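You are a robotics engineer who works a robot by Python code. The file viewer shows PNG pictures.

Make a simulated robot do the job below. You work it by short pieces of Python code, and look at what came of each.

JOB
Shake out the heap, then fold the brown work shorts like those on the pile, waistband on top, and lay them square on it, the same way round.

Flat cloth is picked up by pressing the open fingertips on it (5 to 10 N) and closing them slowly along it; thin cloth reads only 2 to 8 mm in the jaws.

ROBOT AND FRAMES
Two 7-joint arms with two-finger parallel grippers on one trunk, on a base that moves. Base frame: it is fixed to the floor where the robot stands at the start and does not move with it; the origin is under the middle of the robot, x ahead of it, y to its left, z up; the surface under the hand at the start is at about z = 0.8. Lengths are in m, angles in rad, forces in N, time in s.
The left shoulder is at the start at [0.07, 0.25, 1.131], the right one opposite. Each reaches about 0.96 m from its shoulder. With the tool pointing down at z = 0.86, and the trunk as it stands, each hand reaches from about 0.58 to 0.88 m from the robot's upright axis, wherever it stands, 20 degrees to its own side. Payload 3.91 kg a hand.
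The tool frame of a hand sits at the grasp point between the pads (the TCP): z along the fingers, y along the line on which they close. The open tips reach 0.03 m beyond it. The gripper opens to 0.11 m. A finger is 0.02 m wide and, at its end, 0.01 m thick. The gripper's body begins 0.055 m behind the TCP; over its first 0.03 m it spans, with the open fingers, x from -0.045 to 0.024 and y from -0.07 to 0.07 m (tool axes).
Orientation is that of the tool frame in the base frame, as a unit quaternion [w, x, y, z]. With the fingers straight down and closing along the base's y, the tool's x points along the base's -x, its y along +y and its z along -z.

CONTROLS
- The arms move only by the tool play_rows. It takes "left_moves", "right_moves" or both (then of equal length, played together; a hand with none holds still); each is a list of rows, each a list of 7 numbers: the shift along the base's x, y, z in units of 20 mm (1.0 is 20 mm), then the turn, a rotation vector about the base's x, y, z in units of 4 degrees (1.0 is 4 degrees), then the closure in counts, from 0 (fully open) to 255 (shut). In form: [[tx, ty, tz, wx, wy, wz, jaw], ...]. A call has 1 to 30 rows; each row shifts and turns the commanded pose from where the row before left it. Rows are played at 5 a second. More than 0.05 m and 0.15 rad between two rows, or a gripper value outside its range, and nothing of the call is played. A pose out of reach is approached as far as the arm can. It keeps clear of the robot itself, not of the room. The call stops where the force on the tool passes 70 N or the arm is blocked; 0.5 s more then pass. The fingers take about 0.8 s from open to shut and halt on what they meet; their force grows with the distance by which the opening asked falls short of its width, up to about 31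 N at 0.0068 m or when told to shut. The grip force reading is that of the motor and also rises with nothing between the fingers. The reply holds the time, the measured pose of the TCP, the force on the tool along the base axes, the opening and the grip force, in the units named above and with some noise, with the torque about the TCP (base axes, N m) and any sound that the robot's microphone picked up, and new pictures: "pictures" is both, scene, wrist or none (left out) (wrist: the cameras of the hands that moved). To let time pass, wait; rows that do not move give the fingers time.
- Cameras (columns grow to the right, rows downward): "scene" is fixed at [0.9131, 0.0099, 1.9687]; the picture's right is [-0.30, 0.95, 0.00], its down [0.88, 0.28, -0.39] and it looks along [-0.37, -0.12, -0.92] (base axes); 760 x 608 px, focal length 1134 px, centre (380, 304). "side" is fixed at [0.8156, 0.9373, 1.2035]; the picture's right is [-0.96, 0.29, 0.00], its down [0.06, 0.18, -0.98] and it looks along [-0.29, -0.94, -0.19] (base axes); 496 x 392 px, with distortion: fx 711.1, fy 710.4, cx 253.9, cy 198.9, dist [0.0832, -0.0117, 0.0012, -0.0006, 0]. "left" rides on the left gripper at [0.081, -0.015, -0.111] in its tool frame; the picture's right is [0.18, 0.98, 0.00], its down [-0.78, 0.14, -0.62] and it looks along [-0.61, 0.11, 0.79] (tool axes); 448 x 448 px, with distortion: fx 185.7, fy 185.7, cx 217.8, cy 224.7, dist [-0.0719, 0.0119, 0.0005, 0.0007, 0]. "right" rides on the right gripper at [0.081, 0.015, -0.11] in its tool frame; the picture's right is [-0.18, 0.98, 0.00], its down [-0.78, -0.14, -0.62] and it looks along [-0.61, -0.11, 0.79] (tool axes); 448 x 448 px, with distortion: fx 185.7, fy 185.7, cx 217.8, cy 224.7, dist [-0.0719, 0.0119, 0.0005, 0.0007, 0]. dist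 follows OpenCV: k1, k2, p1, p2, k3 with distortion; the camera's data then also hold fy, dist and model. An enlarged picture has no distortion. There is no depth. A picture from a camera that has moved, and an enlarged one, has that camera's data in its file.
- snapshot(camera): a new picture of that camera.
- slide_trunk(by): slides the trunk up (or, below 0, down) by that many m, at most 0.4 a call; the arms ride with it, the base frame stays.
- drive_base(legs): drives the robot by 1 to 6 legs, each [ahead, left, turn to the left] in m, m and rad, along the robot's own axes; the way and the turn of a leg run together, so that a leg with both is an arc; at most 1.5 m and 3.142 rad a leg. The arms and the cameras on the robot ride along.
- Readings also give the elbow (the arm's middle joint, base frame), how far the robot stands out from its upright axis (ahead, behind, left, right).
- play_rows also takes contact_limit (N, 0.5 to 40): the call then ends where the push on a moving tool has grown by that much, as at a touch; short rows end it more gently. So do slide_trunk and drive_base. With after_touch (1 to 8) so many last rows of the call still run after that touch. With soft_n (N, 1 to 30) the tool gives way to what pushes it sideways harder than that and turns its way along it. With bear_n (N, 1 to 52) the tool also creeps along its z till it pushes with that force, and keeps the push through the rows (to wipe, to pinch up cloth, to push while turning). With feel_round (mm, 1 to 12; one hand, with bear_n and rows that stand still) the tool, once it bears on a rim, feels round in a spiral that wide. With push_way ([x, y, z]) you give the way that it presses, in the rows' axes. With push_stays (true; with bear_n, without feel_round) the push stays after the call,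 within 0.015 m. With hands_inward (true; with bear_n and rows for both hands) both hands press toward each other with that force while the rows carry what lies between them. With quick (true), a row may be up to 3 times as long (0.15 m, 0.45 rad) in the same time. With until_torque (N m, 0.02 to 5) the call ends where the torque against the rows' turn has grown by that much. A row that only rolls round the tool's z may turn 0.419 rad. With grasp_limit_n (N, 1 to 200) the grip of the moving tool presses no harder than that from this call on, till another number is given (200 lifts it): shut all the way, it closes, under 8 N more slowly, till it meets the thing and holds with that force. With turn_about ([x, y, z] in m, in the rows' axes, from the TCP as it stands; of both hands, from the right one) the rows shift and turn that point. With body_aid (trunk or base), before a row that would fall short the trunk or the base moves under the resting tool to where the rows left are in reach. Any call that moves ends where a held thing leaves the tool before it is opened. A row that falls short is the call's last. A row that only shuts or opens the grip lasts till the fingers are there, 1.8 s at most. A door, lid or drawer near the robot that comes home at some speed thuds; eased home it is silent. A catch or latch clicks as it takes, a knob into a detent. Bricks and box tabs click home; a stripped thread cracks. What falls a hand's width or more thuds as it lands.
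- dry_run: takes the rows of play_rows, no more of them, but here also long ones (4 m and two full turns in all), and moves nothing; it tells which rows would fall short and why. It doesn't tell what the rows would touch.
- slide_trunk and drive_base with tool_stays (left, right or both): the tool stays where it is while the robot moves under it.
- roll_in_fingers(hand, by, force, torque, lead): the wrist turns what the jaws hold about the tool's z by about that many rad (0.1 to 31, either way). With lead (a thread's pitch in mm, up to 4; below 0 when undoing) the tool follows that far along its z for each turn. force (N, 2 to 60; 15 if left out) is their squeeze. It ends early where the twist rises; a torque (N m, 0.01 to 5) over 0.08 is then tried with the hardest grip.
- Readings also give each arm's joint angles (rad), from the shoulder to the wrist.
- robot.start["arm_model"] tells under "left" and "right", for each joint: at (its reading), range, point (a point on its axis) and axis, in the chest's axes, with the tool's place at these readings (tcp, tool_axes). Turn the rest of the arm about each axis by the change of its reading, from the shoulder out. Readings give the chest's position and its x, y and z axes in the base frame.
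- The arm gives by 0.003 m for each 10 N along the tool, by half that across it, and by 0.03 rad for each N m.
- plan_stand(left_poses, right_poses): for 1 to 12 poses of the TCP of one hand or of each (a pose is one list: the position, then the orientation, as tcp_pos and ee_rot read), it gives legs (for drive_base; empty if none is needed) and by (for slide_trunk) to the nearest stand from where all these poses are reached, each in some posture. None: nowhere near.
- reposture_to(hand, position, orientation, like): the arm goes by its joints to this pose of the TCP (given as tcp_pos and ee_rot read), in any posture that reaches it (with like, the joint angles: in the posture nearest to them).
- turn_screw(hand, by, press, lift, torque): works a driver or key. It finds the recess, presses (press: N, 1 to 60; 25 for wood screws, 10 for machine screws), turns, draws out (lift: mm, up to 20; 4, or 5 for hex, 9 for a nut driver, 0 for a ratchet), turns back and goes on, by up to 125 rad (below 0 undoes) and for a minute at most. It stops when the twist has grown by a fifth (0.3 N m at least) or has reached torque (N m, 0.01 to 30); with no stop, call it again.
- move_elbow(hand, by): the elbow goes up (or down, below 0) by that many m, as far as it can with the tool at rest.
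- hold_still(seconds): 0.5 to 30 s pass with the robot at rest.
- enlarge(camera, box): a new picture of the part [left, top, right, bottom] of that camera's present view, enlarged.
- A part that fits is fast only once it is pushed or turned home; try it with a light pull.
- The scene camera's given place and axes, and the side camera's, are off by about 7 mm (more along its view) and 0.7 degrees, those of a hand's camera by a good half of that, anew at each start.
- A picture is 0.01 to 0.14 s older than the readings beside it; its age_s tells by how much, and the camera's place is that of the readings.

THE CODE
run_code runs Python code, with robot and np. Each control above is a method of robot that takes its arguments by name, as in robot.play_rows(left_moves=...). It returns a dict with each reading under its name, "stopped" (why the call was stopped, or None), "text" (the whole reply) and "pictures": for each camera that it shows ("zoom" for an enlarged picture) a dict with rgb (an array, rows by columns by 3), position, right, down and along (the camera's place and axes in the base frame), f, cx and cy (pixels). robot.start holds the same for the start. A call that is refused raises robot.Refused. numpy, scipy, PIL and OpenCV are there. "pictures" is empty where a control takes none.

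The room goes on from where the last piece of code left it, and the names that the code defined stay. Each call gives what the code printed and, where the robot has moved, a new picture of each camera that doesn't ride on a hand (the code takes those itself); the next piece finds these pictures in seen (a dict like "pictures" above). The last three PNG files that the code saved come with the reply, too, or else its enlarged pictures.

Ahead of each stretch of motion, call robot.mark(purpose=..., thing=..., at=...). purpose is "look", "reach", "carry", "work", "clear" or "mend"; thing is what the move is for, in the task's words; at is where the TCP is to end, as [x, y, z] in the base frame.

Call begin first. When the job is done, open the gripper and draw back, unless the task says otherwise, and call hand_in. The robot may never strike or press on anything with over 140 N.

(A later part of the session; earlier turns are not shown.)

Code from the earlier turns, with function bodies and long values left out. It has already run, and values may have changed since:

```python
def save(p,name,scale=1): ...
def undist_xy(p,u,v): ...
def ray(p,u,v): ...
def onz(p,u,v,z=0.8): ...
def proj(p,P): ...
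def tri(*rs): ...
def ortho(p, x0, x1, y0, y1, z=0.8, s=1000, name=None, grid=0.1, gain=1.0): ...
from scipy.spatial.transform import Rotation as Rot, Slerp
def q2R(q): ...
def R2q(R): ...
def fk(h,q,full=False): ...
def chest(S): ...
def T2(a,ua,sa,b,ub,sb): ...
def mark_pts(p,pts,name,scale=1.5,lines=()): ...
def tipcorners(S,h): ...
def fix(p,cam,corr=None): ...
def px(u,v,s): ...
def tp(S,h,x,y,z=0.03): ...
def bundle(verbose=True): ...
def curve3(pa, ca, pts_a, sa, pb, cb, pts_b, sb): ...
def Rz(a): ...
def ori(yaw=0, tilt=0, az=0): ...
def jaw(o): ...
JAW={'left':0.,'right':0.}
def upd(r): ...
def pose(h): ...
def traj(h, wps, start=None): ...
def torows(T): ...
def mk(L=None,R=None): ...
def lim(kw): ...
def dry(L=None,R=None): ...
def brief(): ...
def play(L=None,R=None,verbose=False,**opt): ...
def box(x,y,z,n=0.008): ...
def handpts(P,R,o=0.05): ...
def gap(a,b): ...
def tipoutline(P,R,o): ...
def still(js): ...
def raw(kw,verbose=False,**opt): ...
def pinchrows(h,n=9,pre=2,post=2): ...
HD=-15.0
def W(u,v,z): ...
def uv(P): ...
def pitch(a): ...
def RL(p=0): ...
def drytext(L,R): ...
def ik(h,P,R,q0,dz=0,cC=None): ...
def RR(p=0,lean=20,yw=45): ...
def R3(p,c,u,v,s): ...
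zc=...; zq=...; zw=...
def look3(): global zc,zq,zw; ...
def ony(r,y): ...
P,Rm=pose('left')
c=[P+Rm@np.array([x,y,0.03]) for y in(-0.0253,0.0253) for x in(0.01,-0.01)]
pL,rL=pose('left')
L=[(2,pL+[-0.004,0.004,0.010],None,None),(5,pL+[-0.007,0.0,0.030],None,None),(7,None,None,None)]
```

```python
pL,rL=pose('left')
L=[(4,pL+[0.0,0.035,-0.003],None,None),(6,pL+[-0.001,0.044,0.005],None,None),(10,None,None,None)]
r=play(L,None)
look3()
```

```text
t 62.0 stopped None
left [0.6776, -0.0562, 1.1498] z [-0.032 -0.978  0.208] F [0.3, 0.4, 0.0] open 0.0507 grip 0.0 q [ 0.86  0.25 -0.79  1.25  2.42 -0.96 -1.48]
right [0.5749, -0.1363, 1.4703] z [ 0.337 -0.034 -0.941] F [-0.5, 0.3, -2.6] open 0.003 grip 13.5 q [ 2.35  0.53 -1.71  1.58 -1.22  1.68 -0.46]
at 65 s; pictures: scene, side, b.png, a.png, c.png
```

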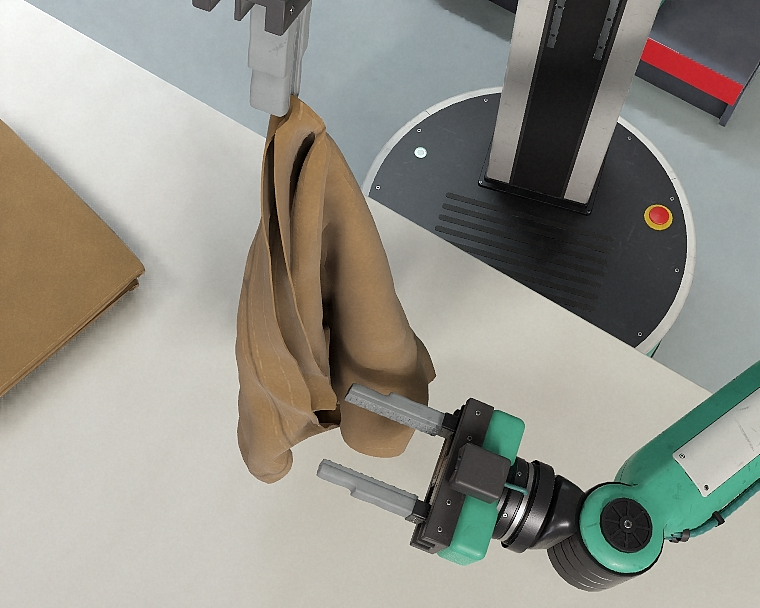

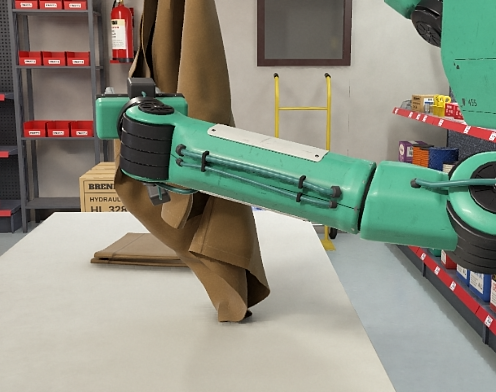

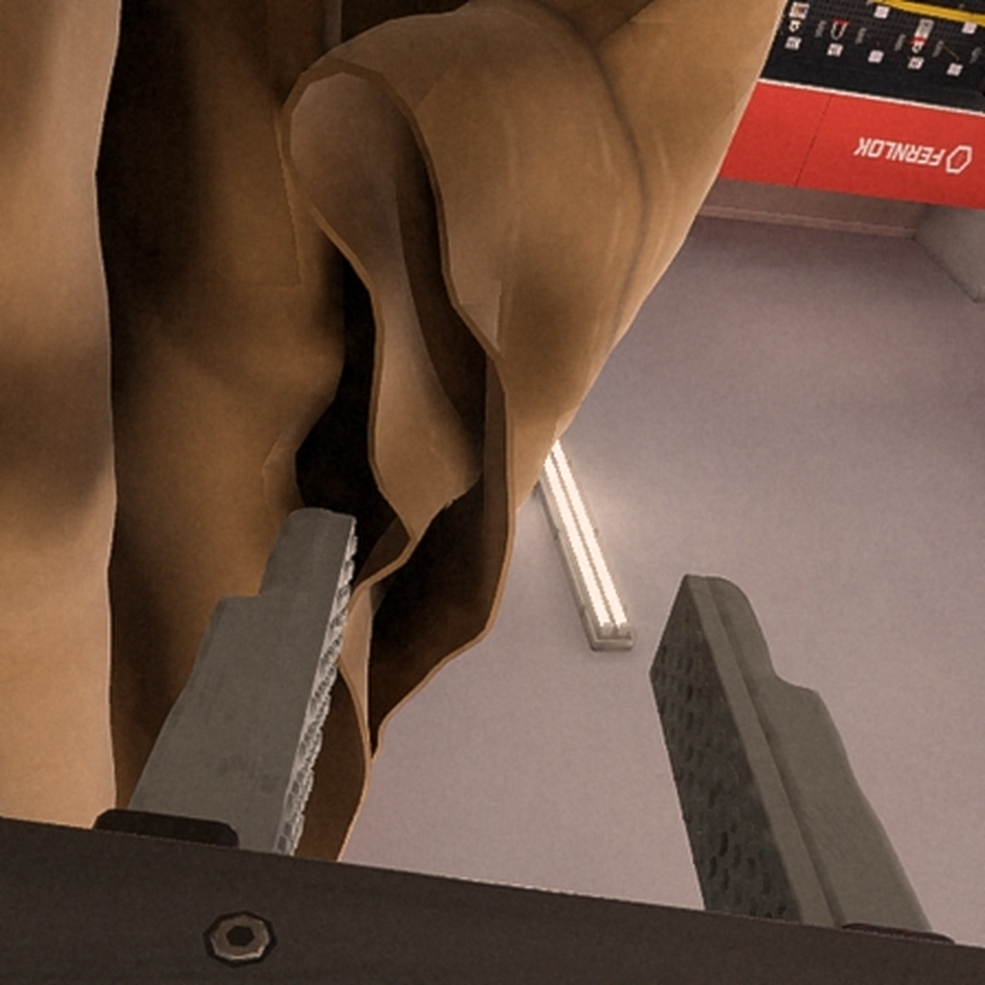

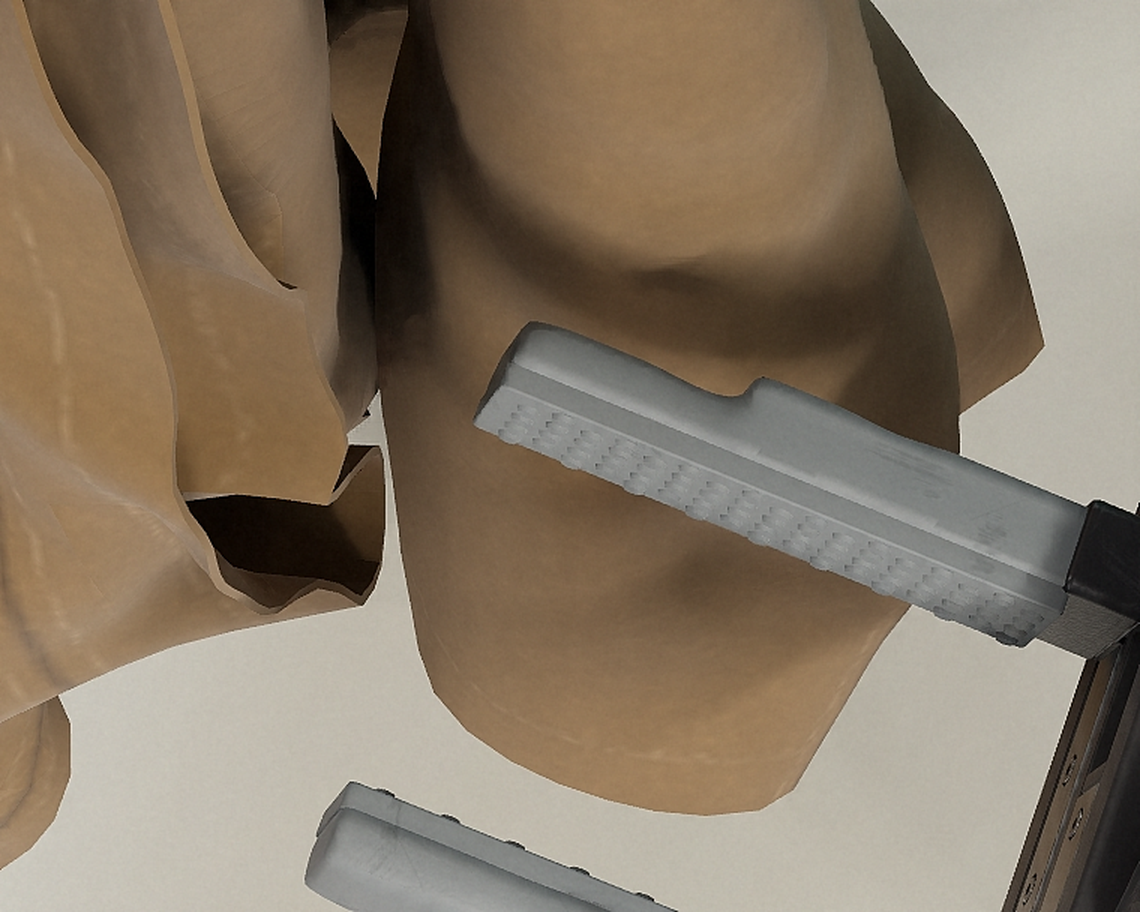

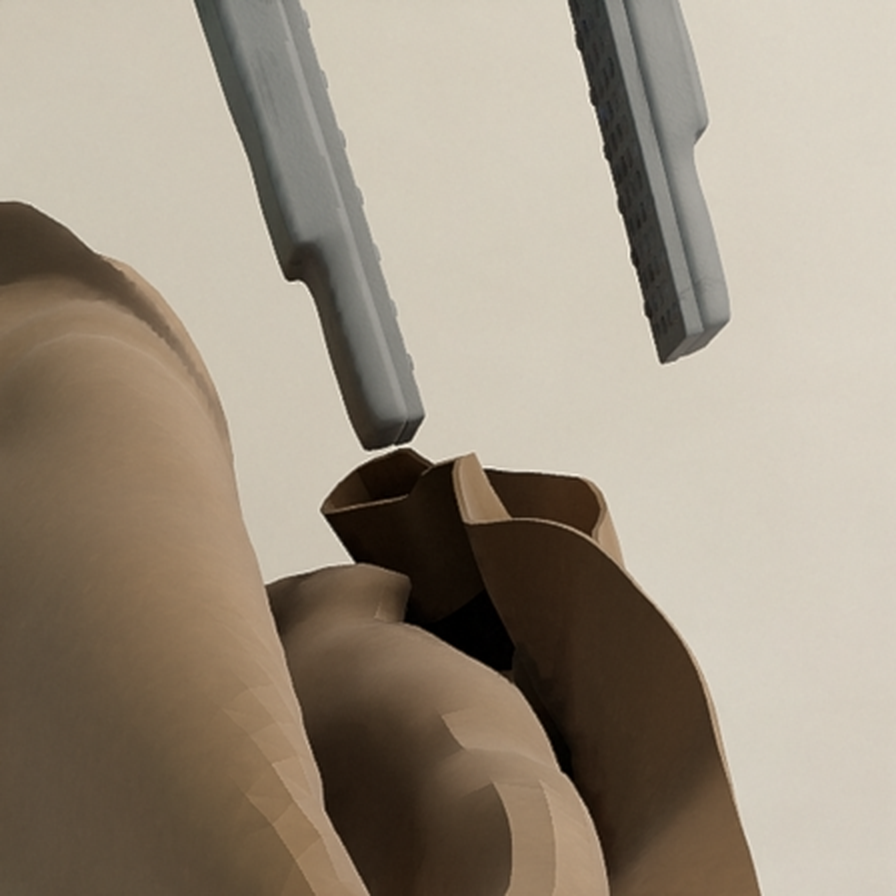

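```python
look3()
print('corner',tri(R3(zc,'scene',365,600,1.5),R3(zw,'left',365,72,2.2)))
print('inner kink',tri(R3(zc,'scene',333,503,1.5),R3(zw,'left',413,540,2.2)),tri(R3(zq,'right',470,455,2),R3(zw,'left',413,540,2.2)))
print('inner bulge',tri(R3(zq,'right',322,510,2),R3(zw,'left',285,130,2.2)),tri(R3(zc,'scene',382,447,1.5),R3(zw,'left',285,130,2.2)))
print('seam at side',tri(R3(zc,'scene',55,690,1.5),R3(zw,'left',595,55,2.2)))
print('inner ply edge / right cam'); curve3(zw,'left',[(290,170),(330,235),(375,300),(372,400),(380,490),(413,540)],2.2,zq,'right',[(322,510),(410,495),(430,465),(470,455),(465,520)],2)
print('neighbour'); curve3(zw,'left',[(342,260),(340,370),(300,450)],2.2,zq,'right',[(350,565),(410,577),(405,622),(500,670)],2)
curve3(zq,'right',[(300,572),(350,565),(410,577),(405,622)],2,zw,'left',[(338,0),(342,260),(340,370),(300,450),(300,510)],2.2)
```

```text
corner (array([ 0.653, -0.097,  1.091]), [0.008742556498432369, 0.008742556498432372])
inner kink (array([ 0.664, -0.097,  1.156]), [0.005945620323391588, 0.005945620323391378]) (array([ 0.66 , -0.095,  1.157]), [0.0012845316449300447, 0.0012845316449299666])
inner bulge (array([ 0.637, -0.099,  1.102]), [0.0019418086630556802, 0.0019418086630555128]) (array([ 0.64 , -0.1  ,  1.101]), [0.004794906236702005, 0.0047949062367020154])
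seam at side (array([ 0.679, -0.133,  1.094]), [0.007230256582826953, 0.007230256582827015])
inner ply edge / right cam
(290, 170) [ 0.637 -0.099  1.107] 0.0012 [322. 510.]
(330, 235) [ 0.641 -0.099  1.113] 0.0001 [340.333 506.875]
(375, 300) [ 0.648 -0.1    1.121] 0.0001 [377.    500.625]
(372, 400) [ 0.649 -0.099  1.136] 0.0002 [395.333 497.5  ]
(380, 490) [ 0.652 -0.096  1.15 ] 0.0 [420.833 478.75 ]
(413, 540) [ 0.658 -0.094  1.157] 0.0 [456.667 458.333]
neighbour
(342, 260) [ 0.641 -0.11   1.122] 0.0001 [367.5 568.5]
(340, 370) [ 0.642 -0.111  1.139] 0.0 [390. 573.]
(300, 450) [ 0.637 -0.108  1.153] 0.0 [375. 570.]
(300, 572) [ 0.636 -0.111  1.09 ] 0.0035 [338.   0.]
(350, 565) [ 0.64  -0.11   1.107] 0.0 [340.333 151.667]
(410, 577) [ 0.639 -0.109  1.167] 0.0017 [300. 510.]
(405, 622) [ 0.636 -0.115  1.172] 0.0001 [300. 510.]
at 65 s; pictures: b.png, a.png, c.png
```

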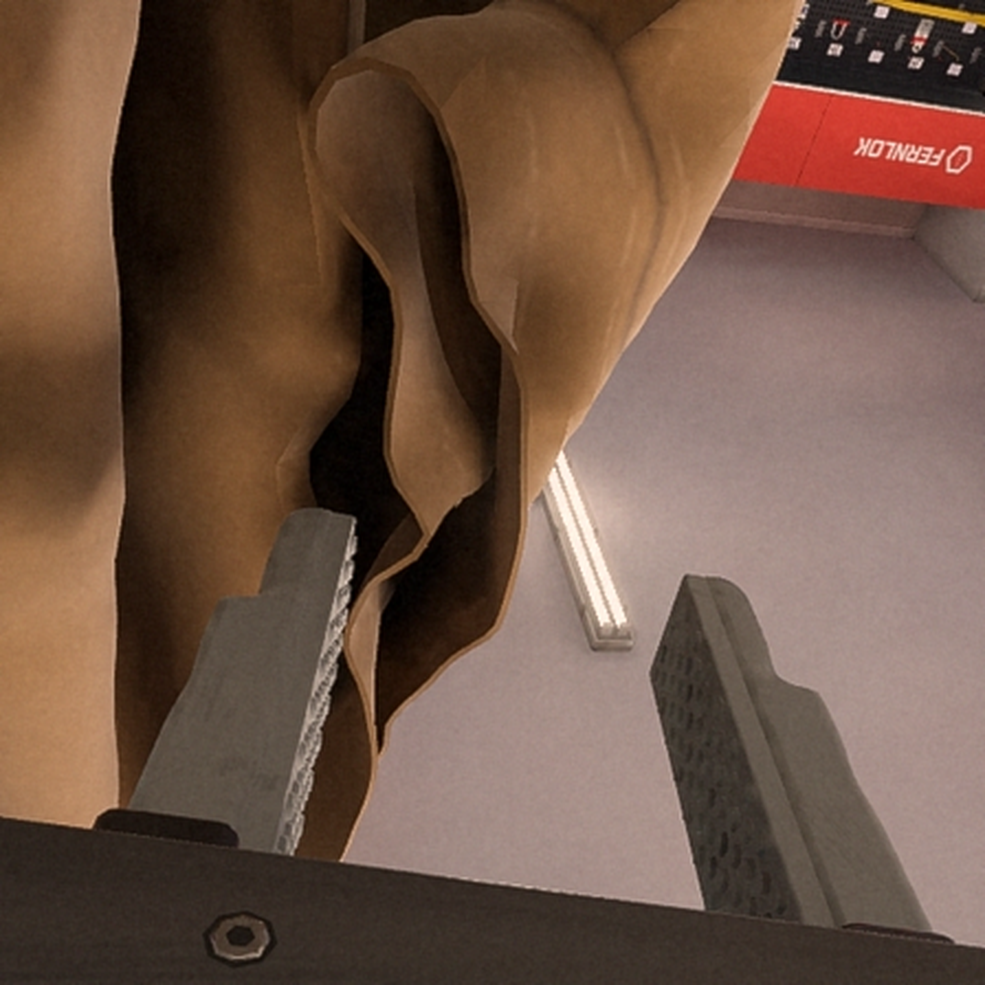

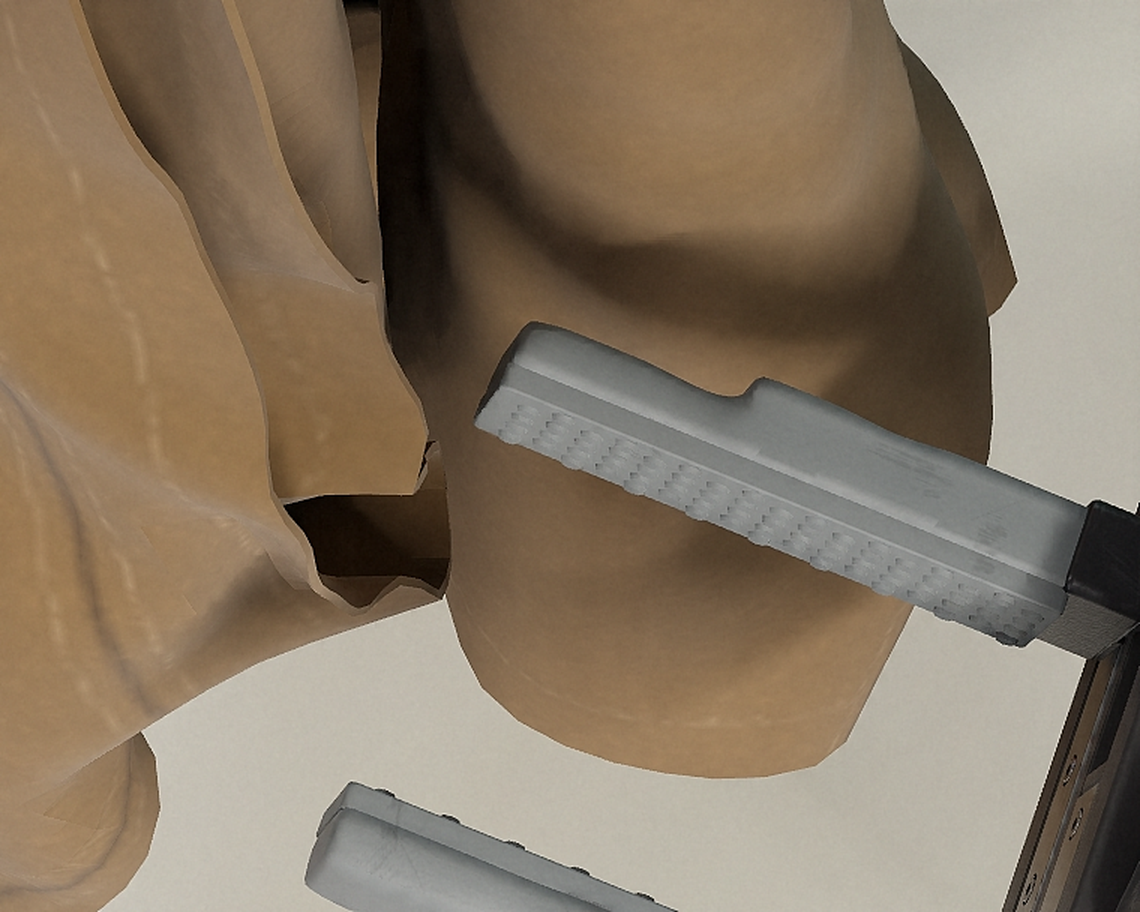

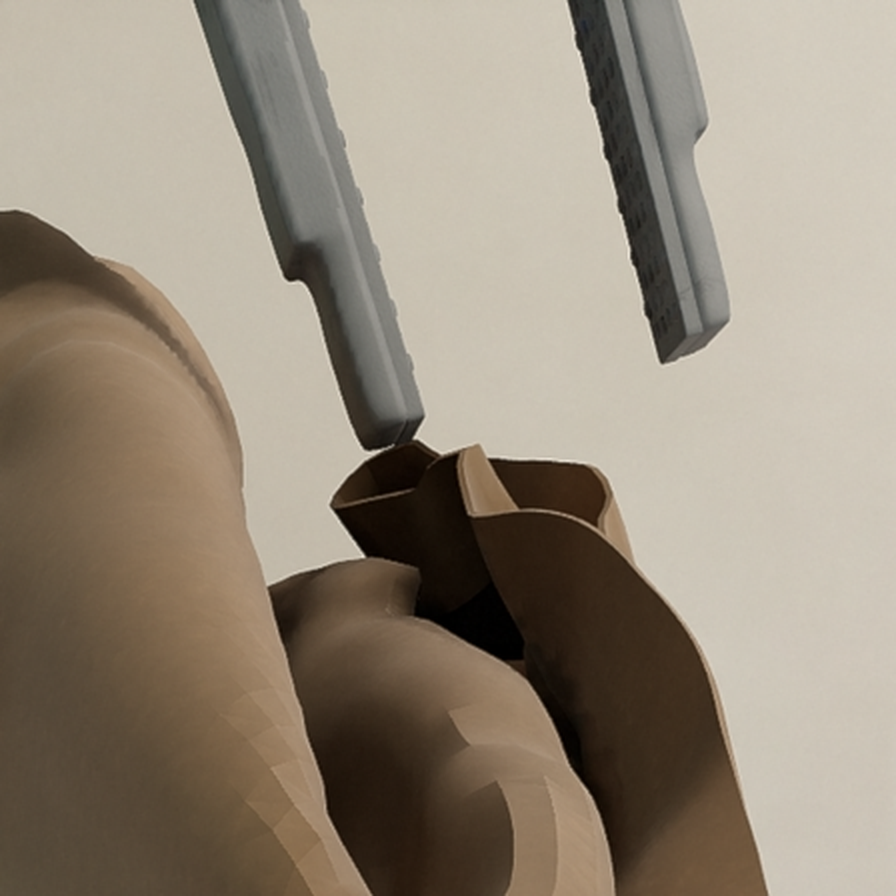

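```python
RG=ori(-95,100,-95)
def tcp(tip,R): return np.array(tip)-0.03*R[:,2]
L=[(2,tcp([0.675,-0.074,1.145],RG),None,jaw(0.07)),(5,tcp([0.673,-0.080,1.118],RG),RG,jaw(0.08)),(11,tcp([0.671,-0.132,1.118],RG),None,None)]
robot.mark(purpose='reach',thing='left waistband corner of the shorts',at=[float(v) for v in tcp([0.671,-0.132,1.118],RG)])
r=play(L,None)
look3()
```

```text
t 68.0 stopped None
left [0.6731, -0.1032, 1.1127] z [-0.086 -0.981  0.172] F [0.0, 0.3, -0.2] open 0.0797 grip 0.0 q [ 0.86  0.15 -0.82  1.13  2.37 -1.01 -1.54]
right [0.5748, -0.1365, 1.4703] z [ 0.337 -0.034 -0.941] F [-0.6, 0.6, -2.6] open 0.003 grip 14.4 q [ 2.35  0.53 -1.71  1.58 -1.22  1.68 -0.46]
at 70 s; pictures: scene, side, b.png, a.png, c.png
```

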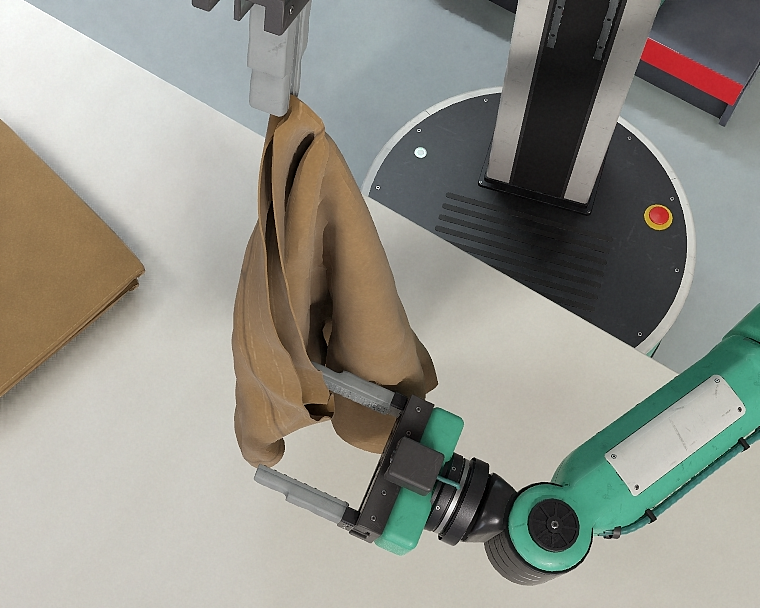

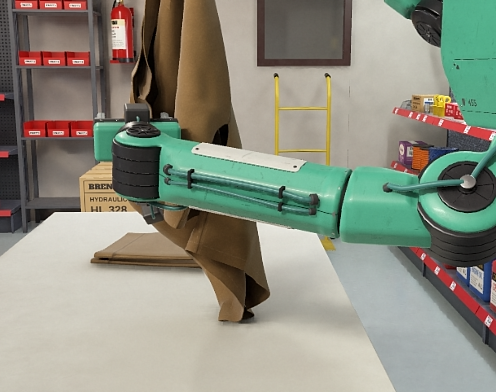

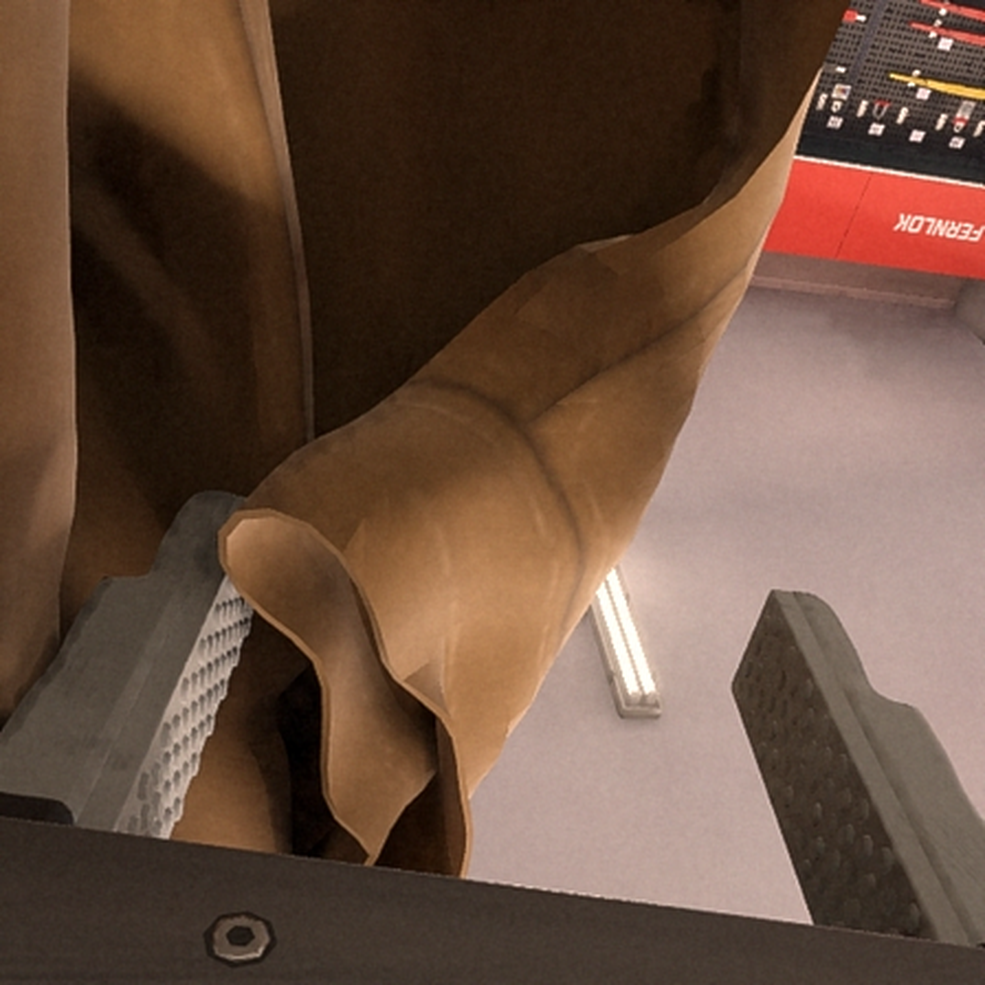

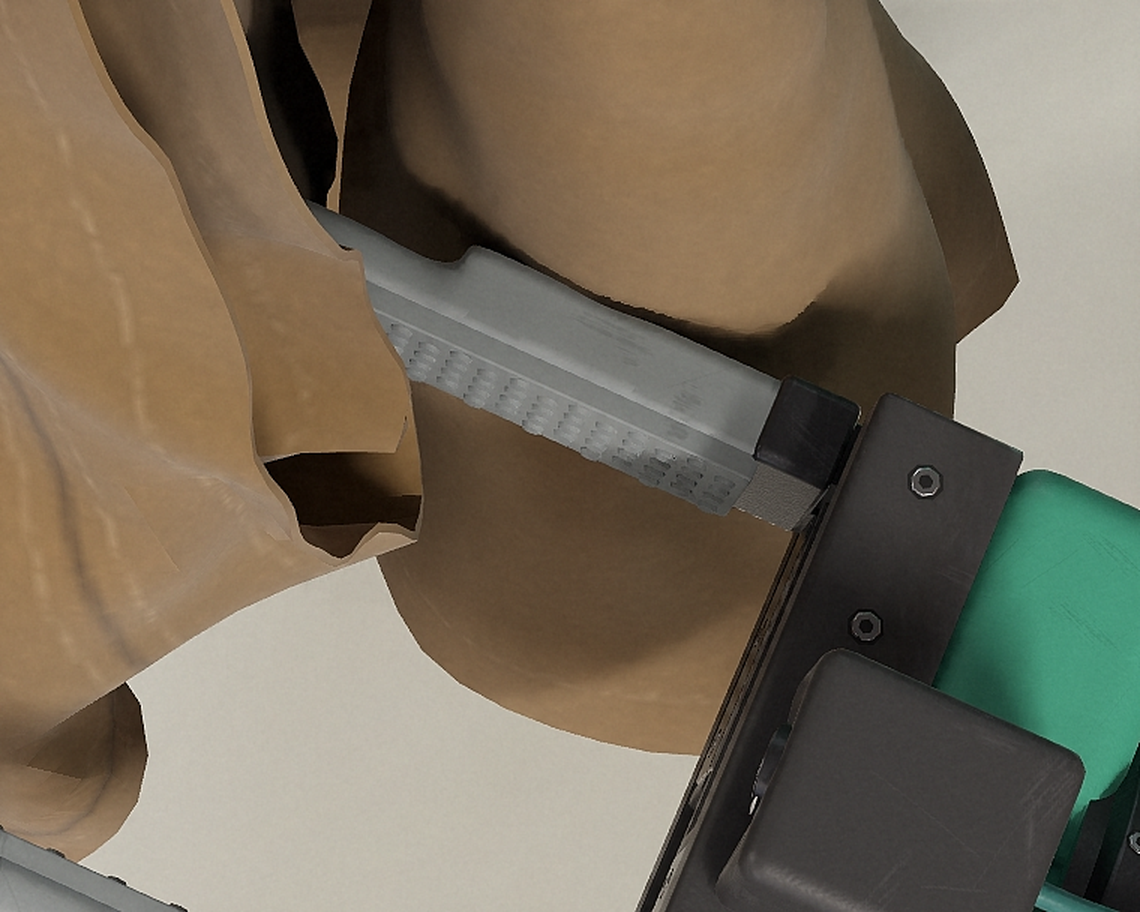

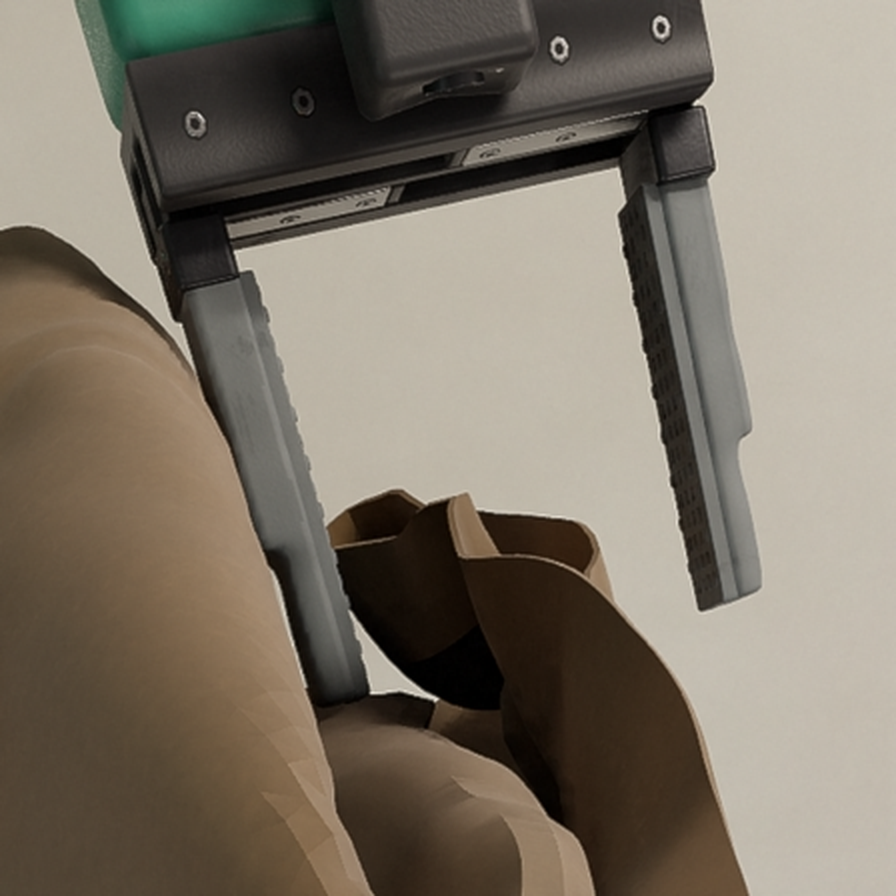

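```python
pL,rL=pose('left')
L=[(6,pL+[-0.012,-0.005,0],None,255),(8,None,None,None)]
r=play(L,None)
look3()
```

```text
t 77.1 stopped None
left [0.6617, -0.1078, 1.112] z [-0.088 -0.981  0.173] F [0.4, 0.2, 0.2] open 0.0037 grip 10.0 q [ 0.85  0.16 -0.84  1.17  2.38 -0.98 -1.53]
right [0.5748, -0.1366, 1.4703] z [ 0.337 -0.035 -0.941] F [-0.6, 0.5, -2.4] open 0.003 grip 13.7 q [ 2.35  0.53 -1.71  1.58 -1.22  1.68 -0.46]
at 77 s; pictures: scene, side, b.png, a.png, c.png
```

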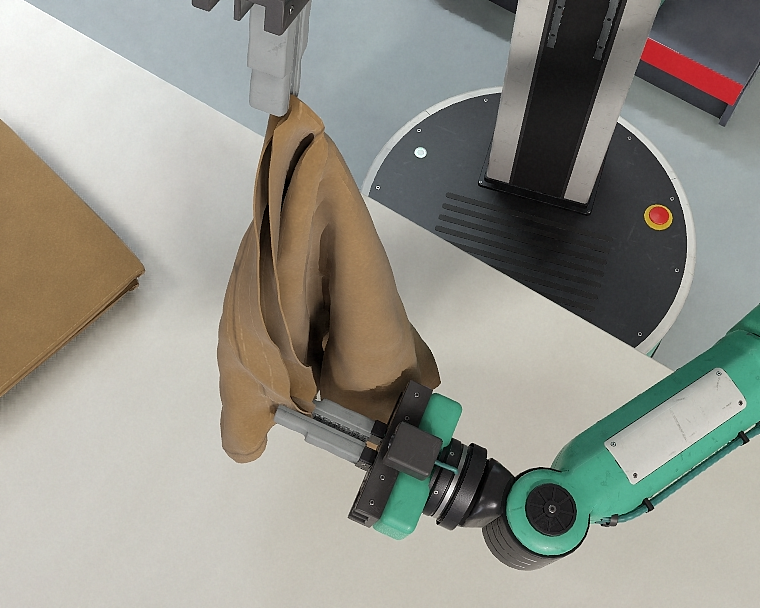

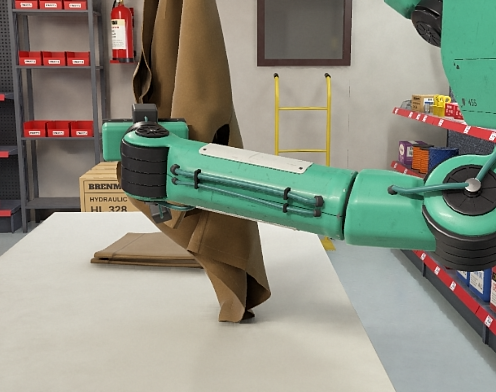

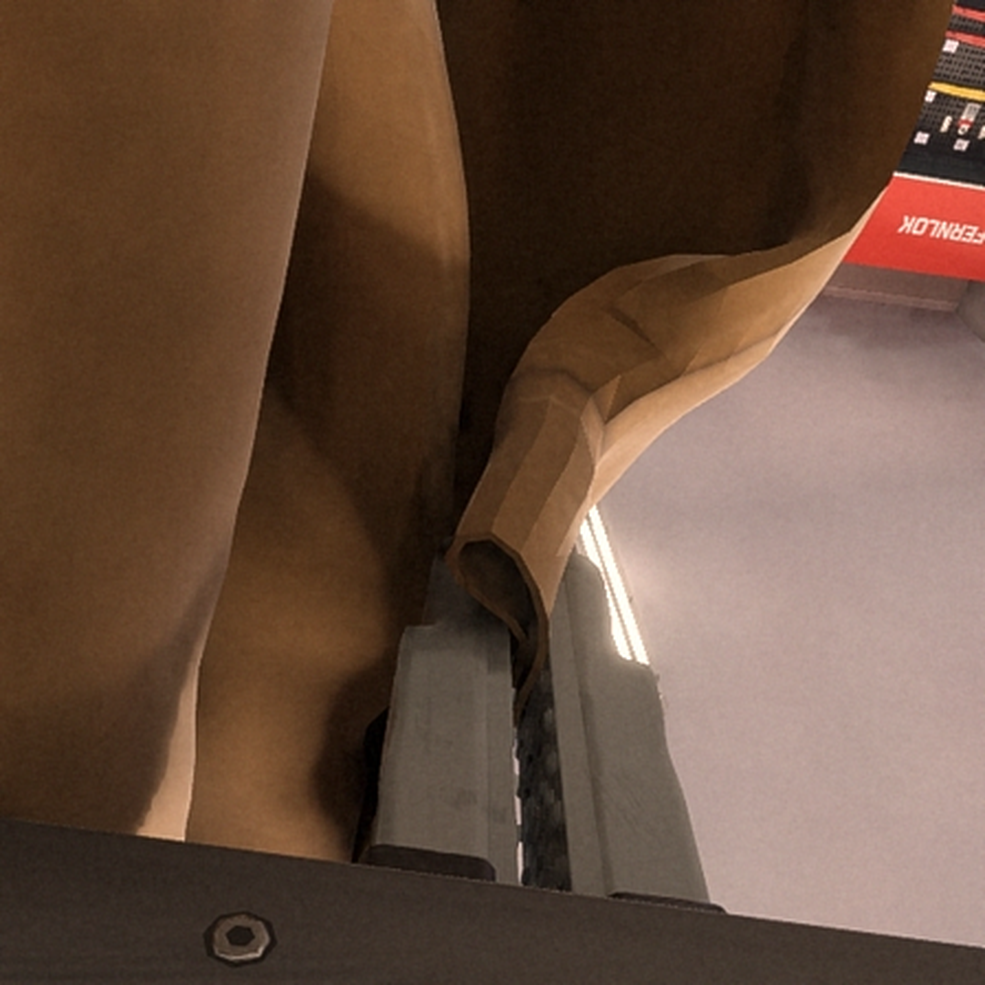

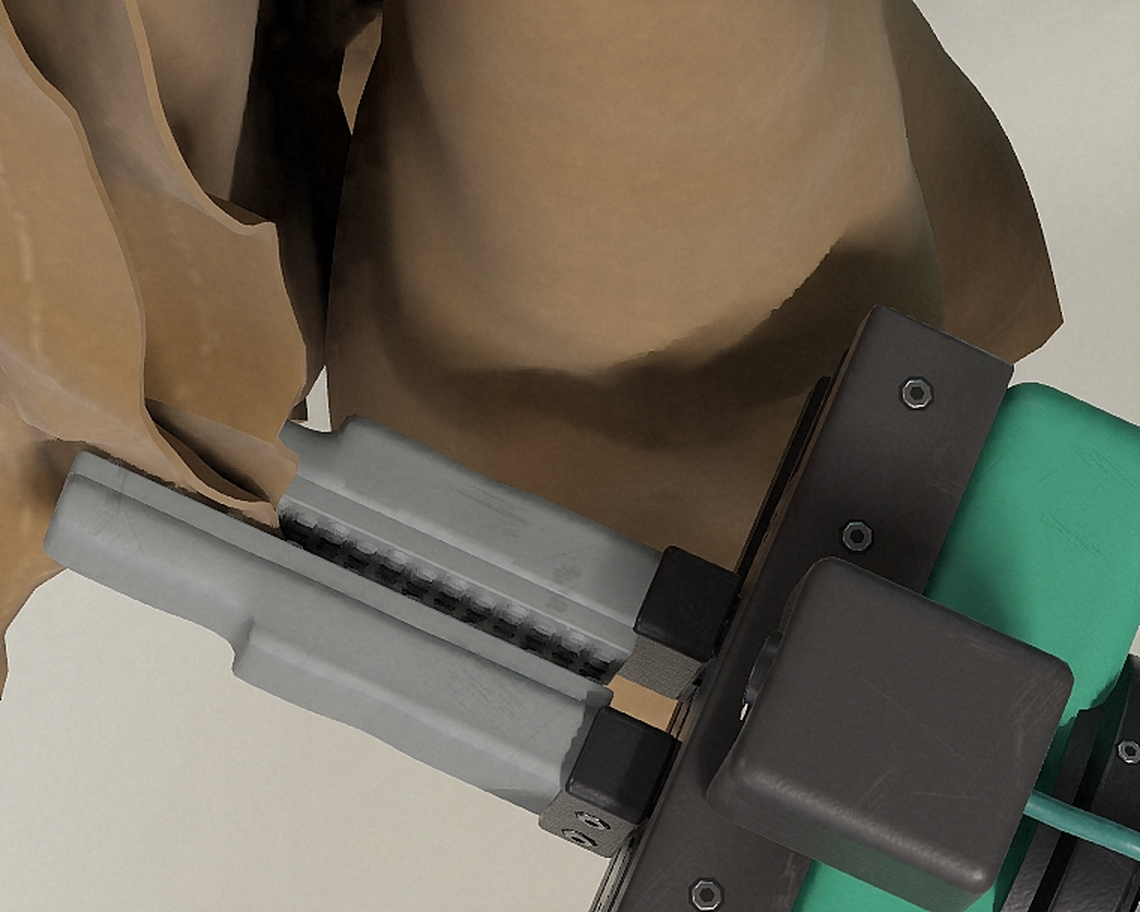

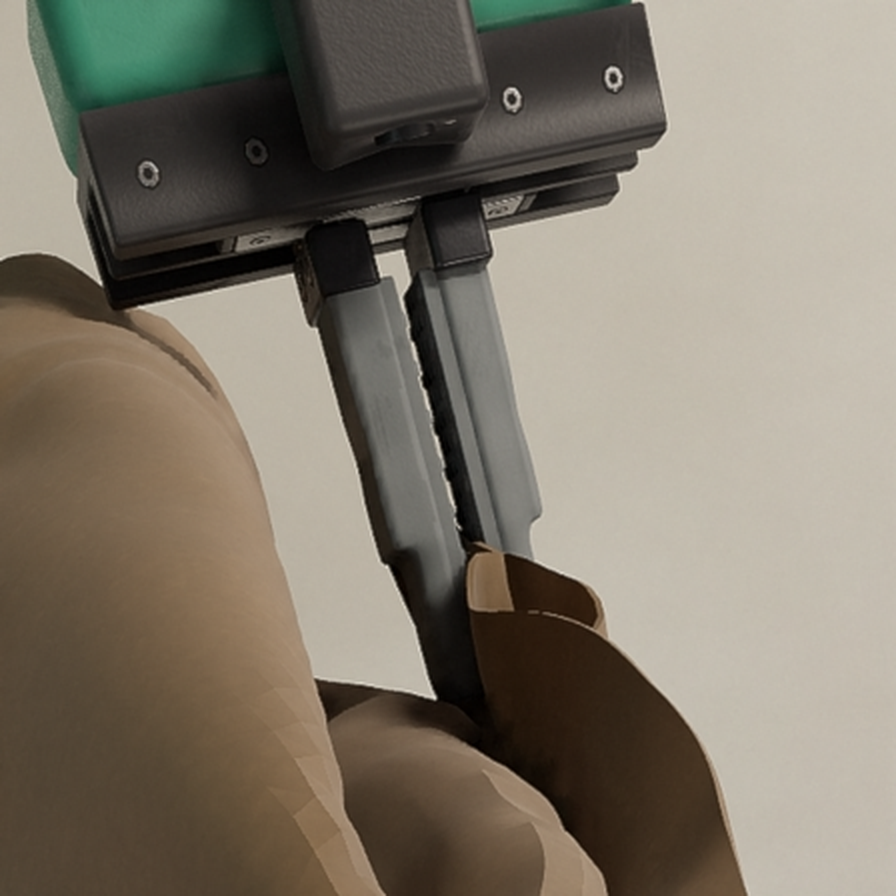

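```python
def RL(p=0,lean=25): return pitch(p)@ori(HD-90,lean,HD-90)
def RR(p=0,lean=20,yw=25): return pitch(p)@ori(HD+90,lean,HD+90)@Rot.from_euler('z',90-yw,degrees=True).as_matrix()
def tip(h): P,R=pose(h); return P+0.03*R[:,2]
def tiptraj(h,wps):
    P,R=pose(h); T=traj(h,wps,start=(P+0.03*R[:,2],R,JAW[h])); return T[0]-0.03*T[1][:,:,2],T[1],T[2]
print(uv(tip('left')),uv(tip('right')))
vc=0.10
L=[(5,W(0.665,0.13,1.15),ori(-100,85,-100),None),(12,W(0.63,0.245,1.25),ori(-100,55,-85),None),(20,W(0.60,vc+0.16,1.36),RL(22),None)]
Rr=[(5,W(0.60,0.0,1.435),ori(HD-55,20,HD+15),None),(20,W(0.60,vc-0.16,1.36),RR(22),None)]
TL=tiptraj('left',L);TR=tiptraj('right',Rr)
print(np.round(np.linalg.norm(TL[0]+0.03*TL[1][:,:,2]-TR[0]-0.03*TR[1][:,:,2],axis=1),3))
r=dry(TL,TR)
if 'every row is in reach' in r['text']:
    robot.mark(purpose='work',thing='spread the waistband of the shorts',at=[float(v) for v in TL[0][-1]])
    r=play(TL,TR)
    save(robot.snapshot(camera='left')['pictures']['left'],'a.png',2); save(robot.snapshot(camera='right')['pictures']['right'],'b.png',2)
```

```text
[0.672 0.038 1.117] [0.601 0.018 1.442]
[0.333 0.331 0.328 0.325 0.322 0.32  0.318 0.316 0.316 0.316 0.318 0.319 0.318 0.315 0.314 0.313 0.313 0.314 0.315 0.317 0.32 ]
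{'left_moves': (20, np.float64(0.0266), np.float64(0.086)), 'right_moves': (20, np.float64(0.0089), np.float64(0.096))}
every row is in reach
t 81.6 stopped None
left [0.64, 0.1096, 1.3855] z [ 0.216 -0.498 -0.84 ] F [-0.2, -0.7, -1.6] open 0.0037 grip 9.6 q [ 1.75  0.61 -1.17  1.54  1.81 -1.5  -0.91]
right [0.5511, -0.2211, 1.386] z [ 0.425  0.244 -0.872] F [-1.1, -0.1, -0.7] open 0.0029 grip 13.8 q [ 2.11  0.95 -1.53  1.94 -1.35  1.45 -2.34]
at 83 s; pictures: scene, side, a.png, b.png
```

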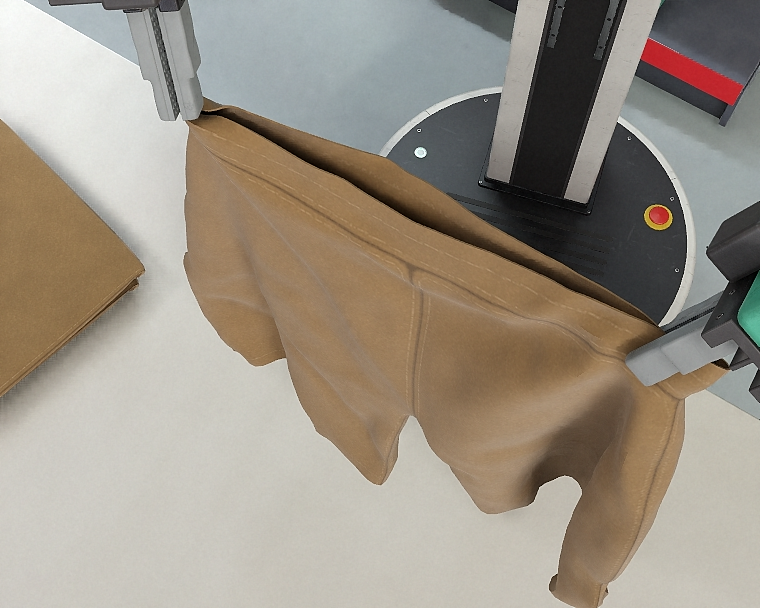

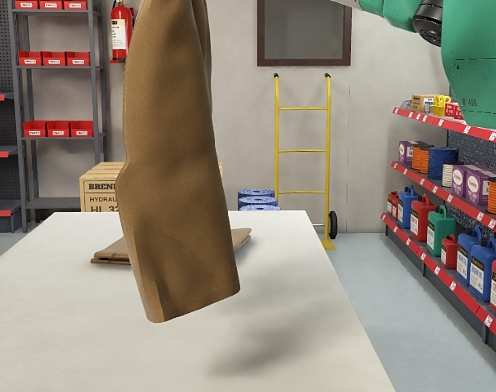

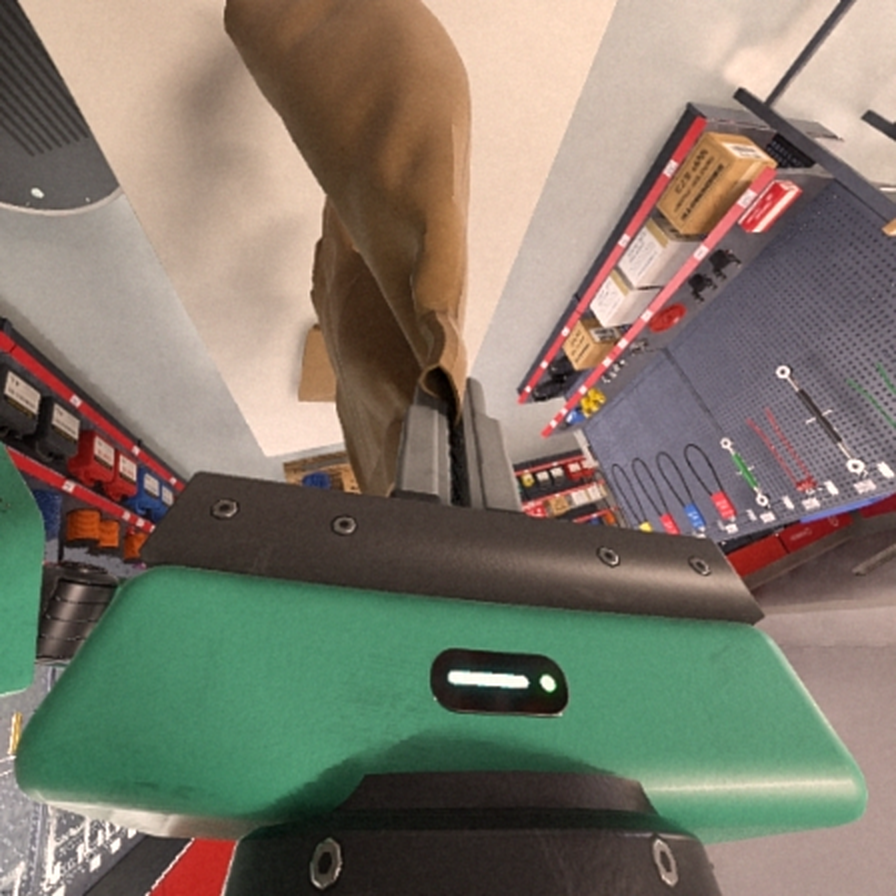

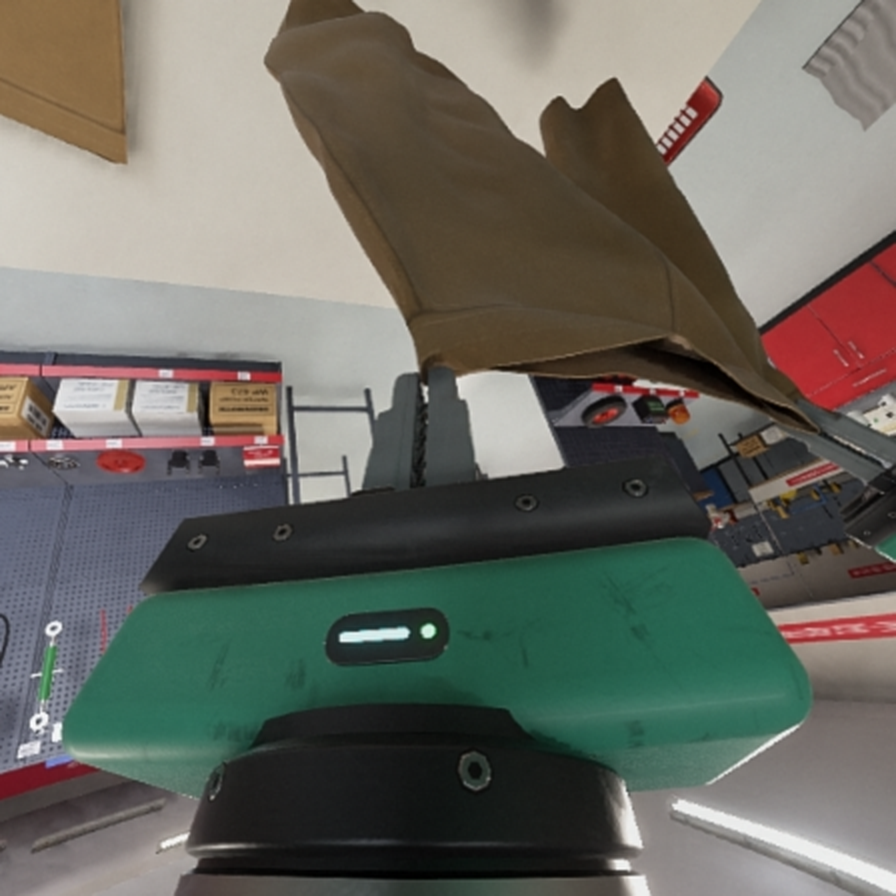

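```python
r=robot.enlarge(camera='right',box=[175,140,275,230]); save(r['pictures']['zoom'],'a.png',2)
r=robot.enlarge(camera='scene',box=[140,70,280,190]); save(r['pictures']['zoom'],'b.png',1.4)
r=robot.snapshot(camera='scene'); s1=r['pictures']['scene']; save(s1,'c.png',1.4)
```

```text
at 87 s; pictures: a.png, b.png, c.png
```

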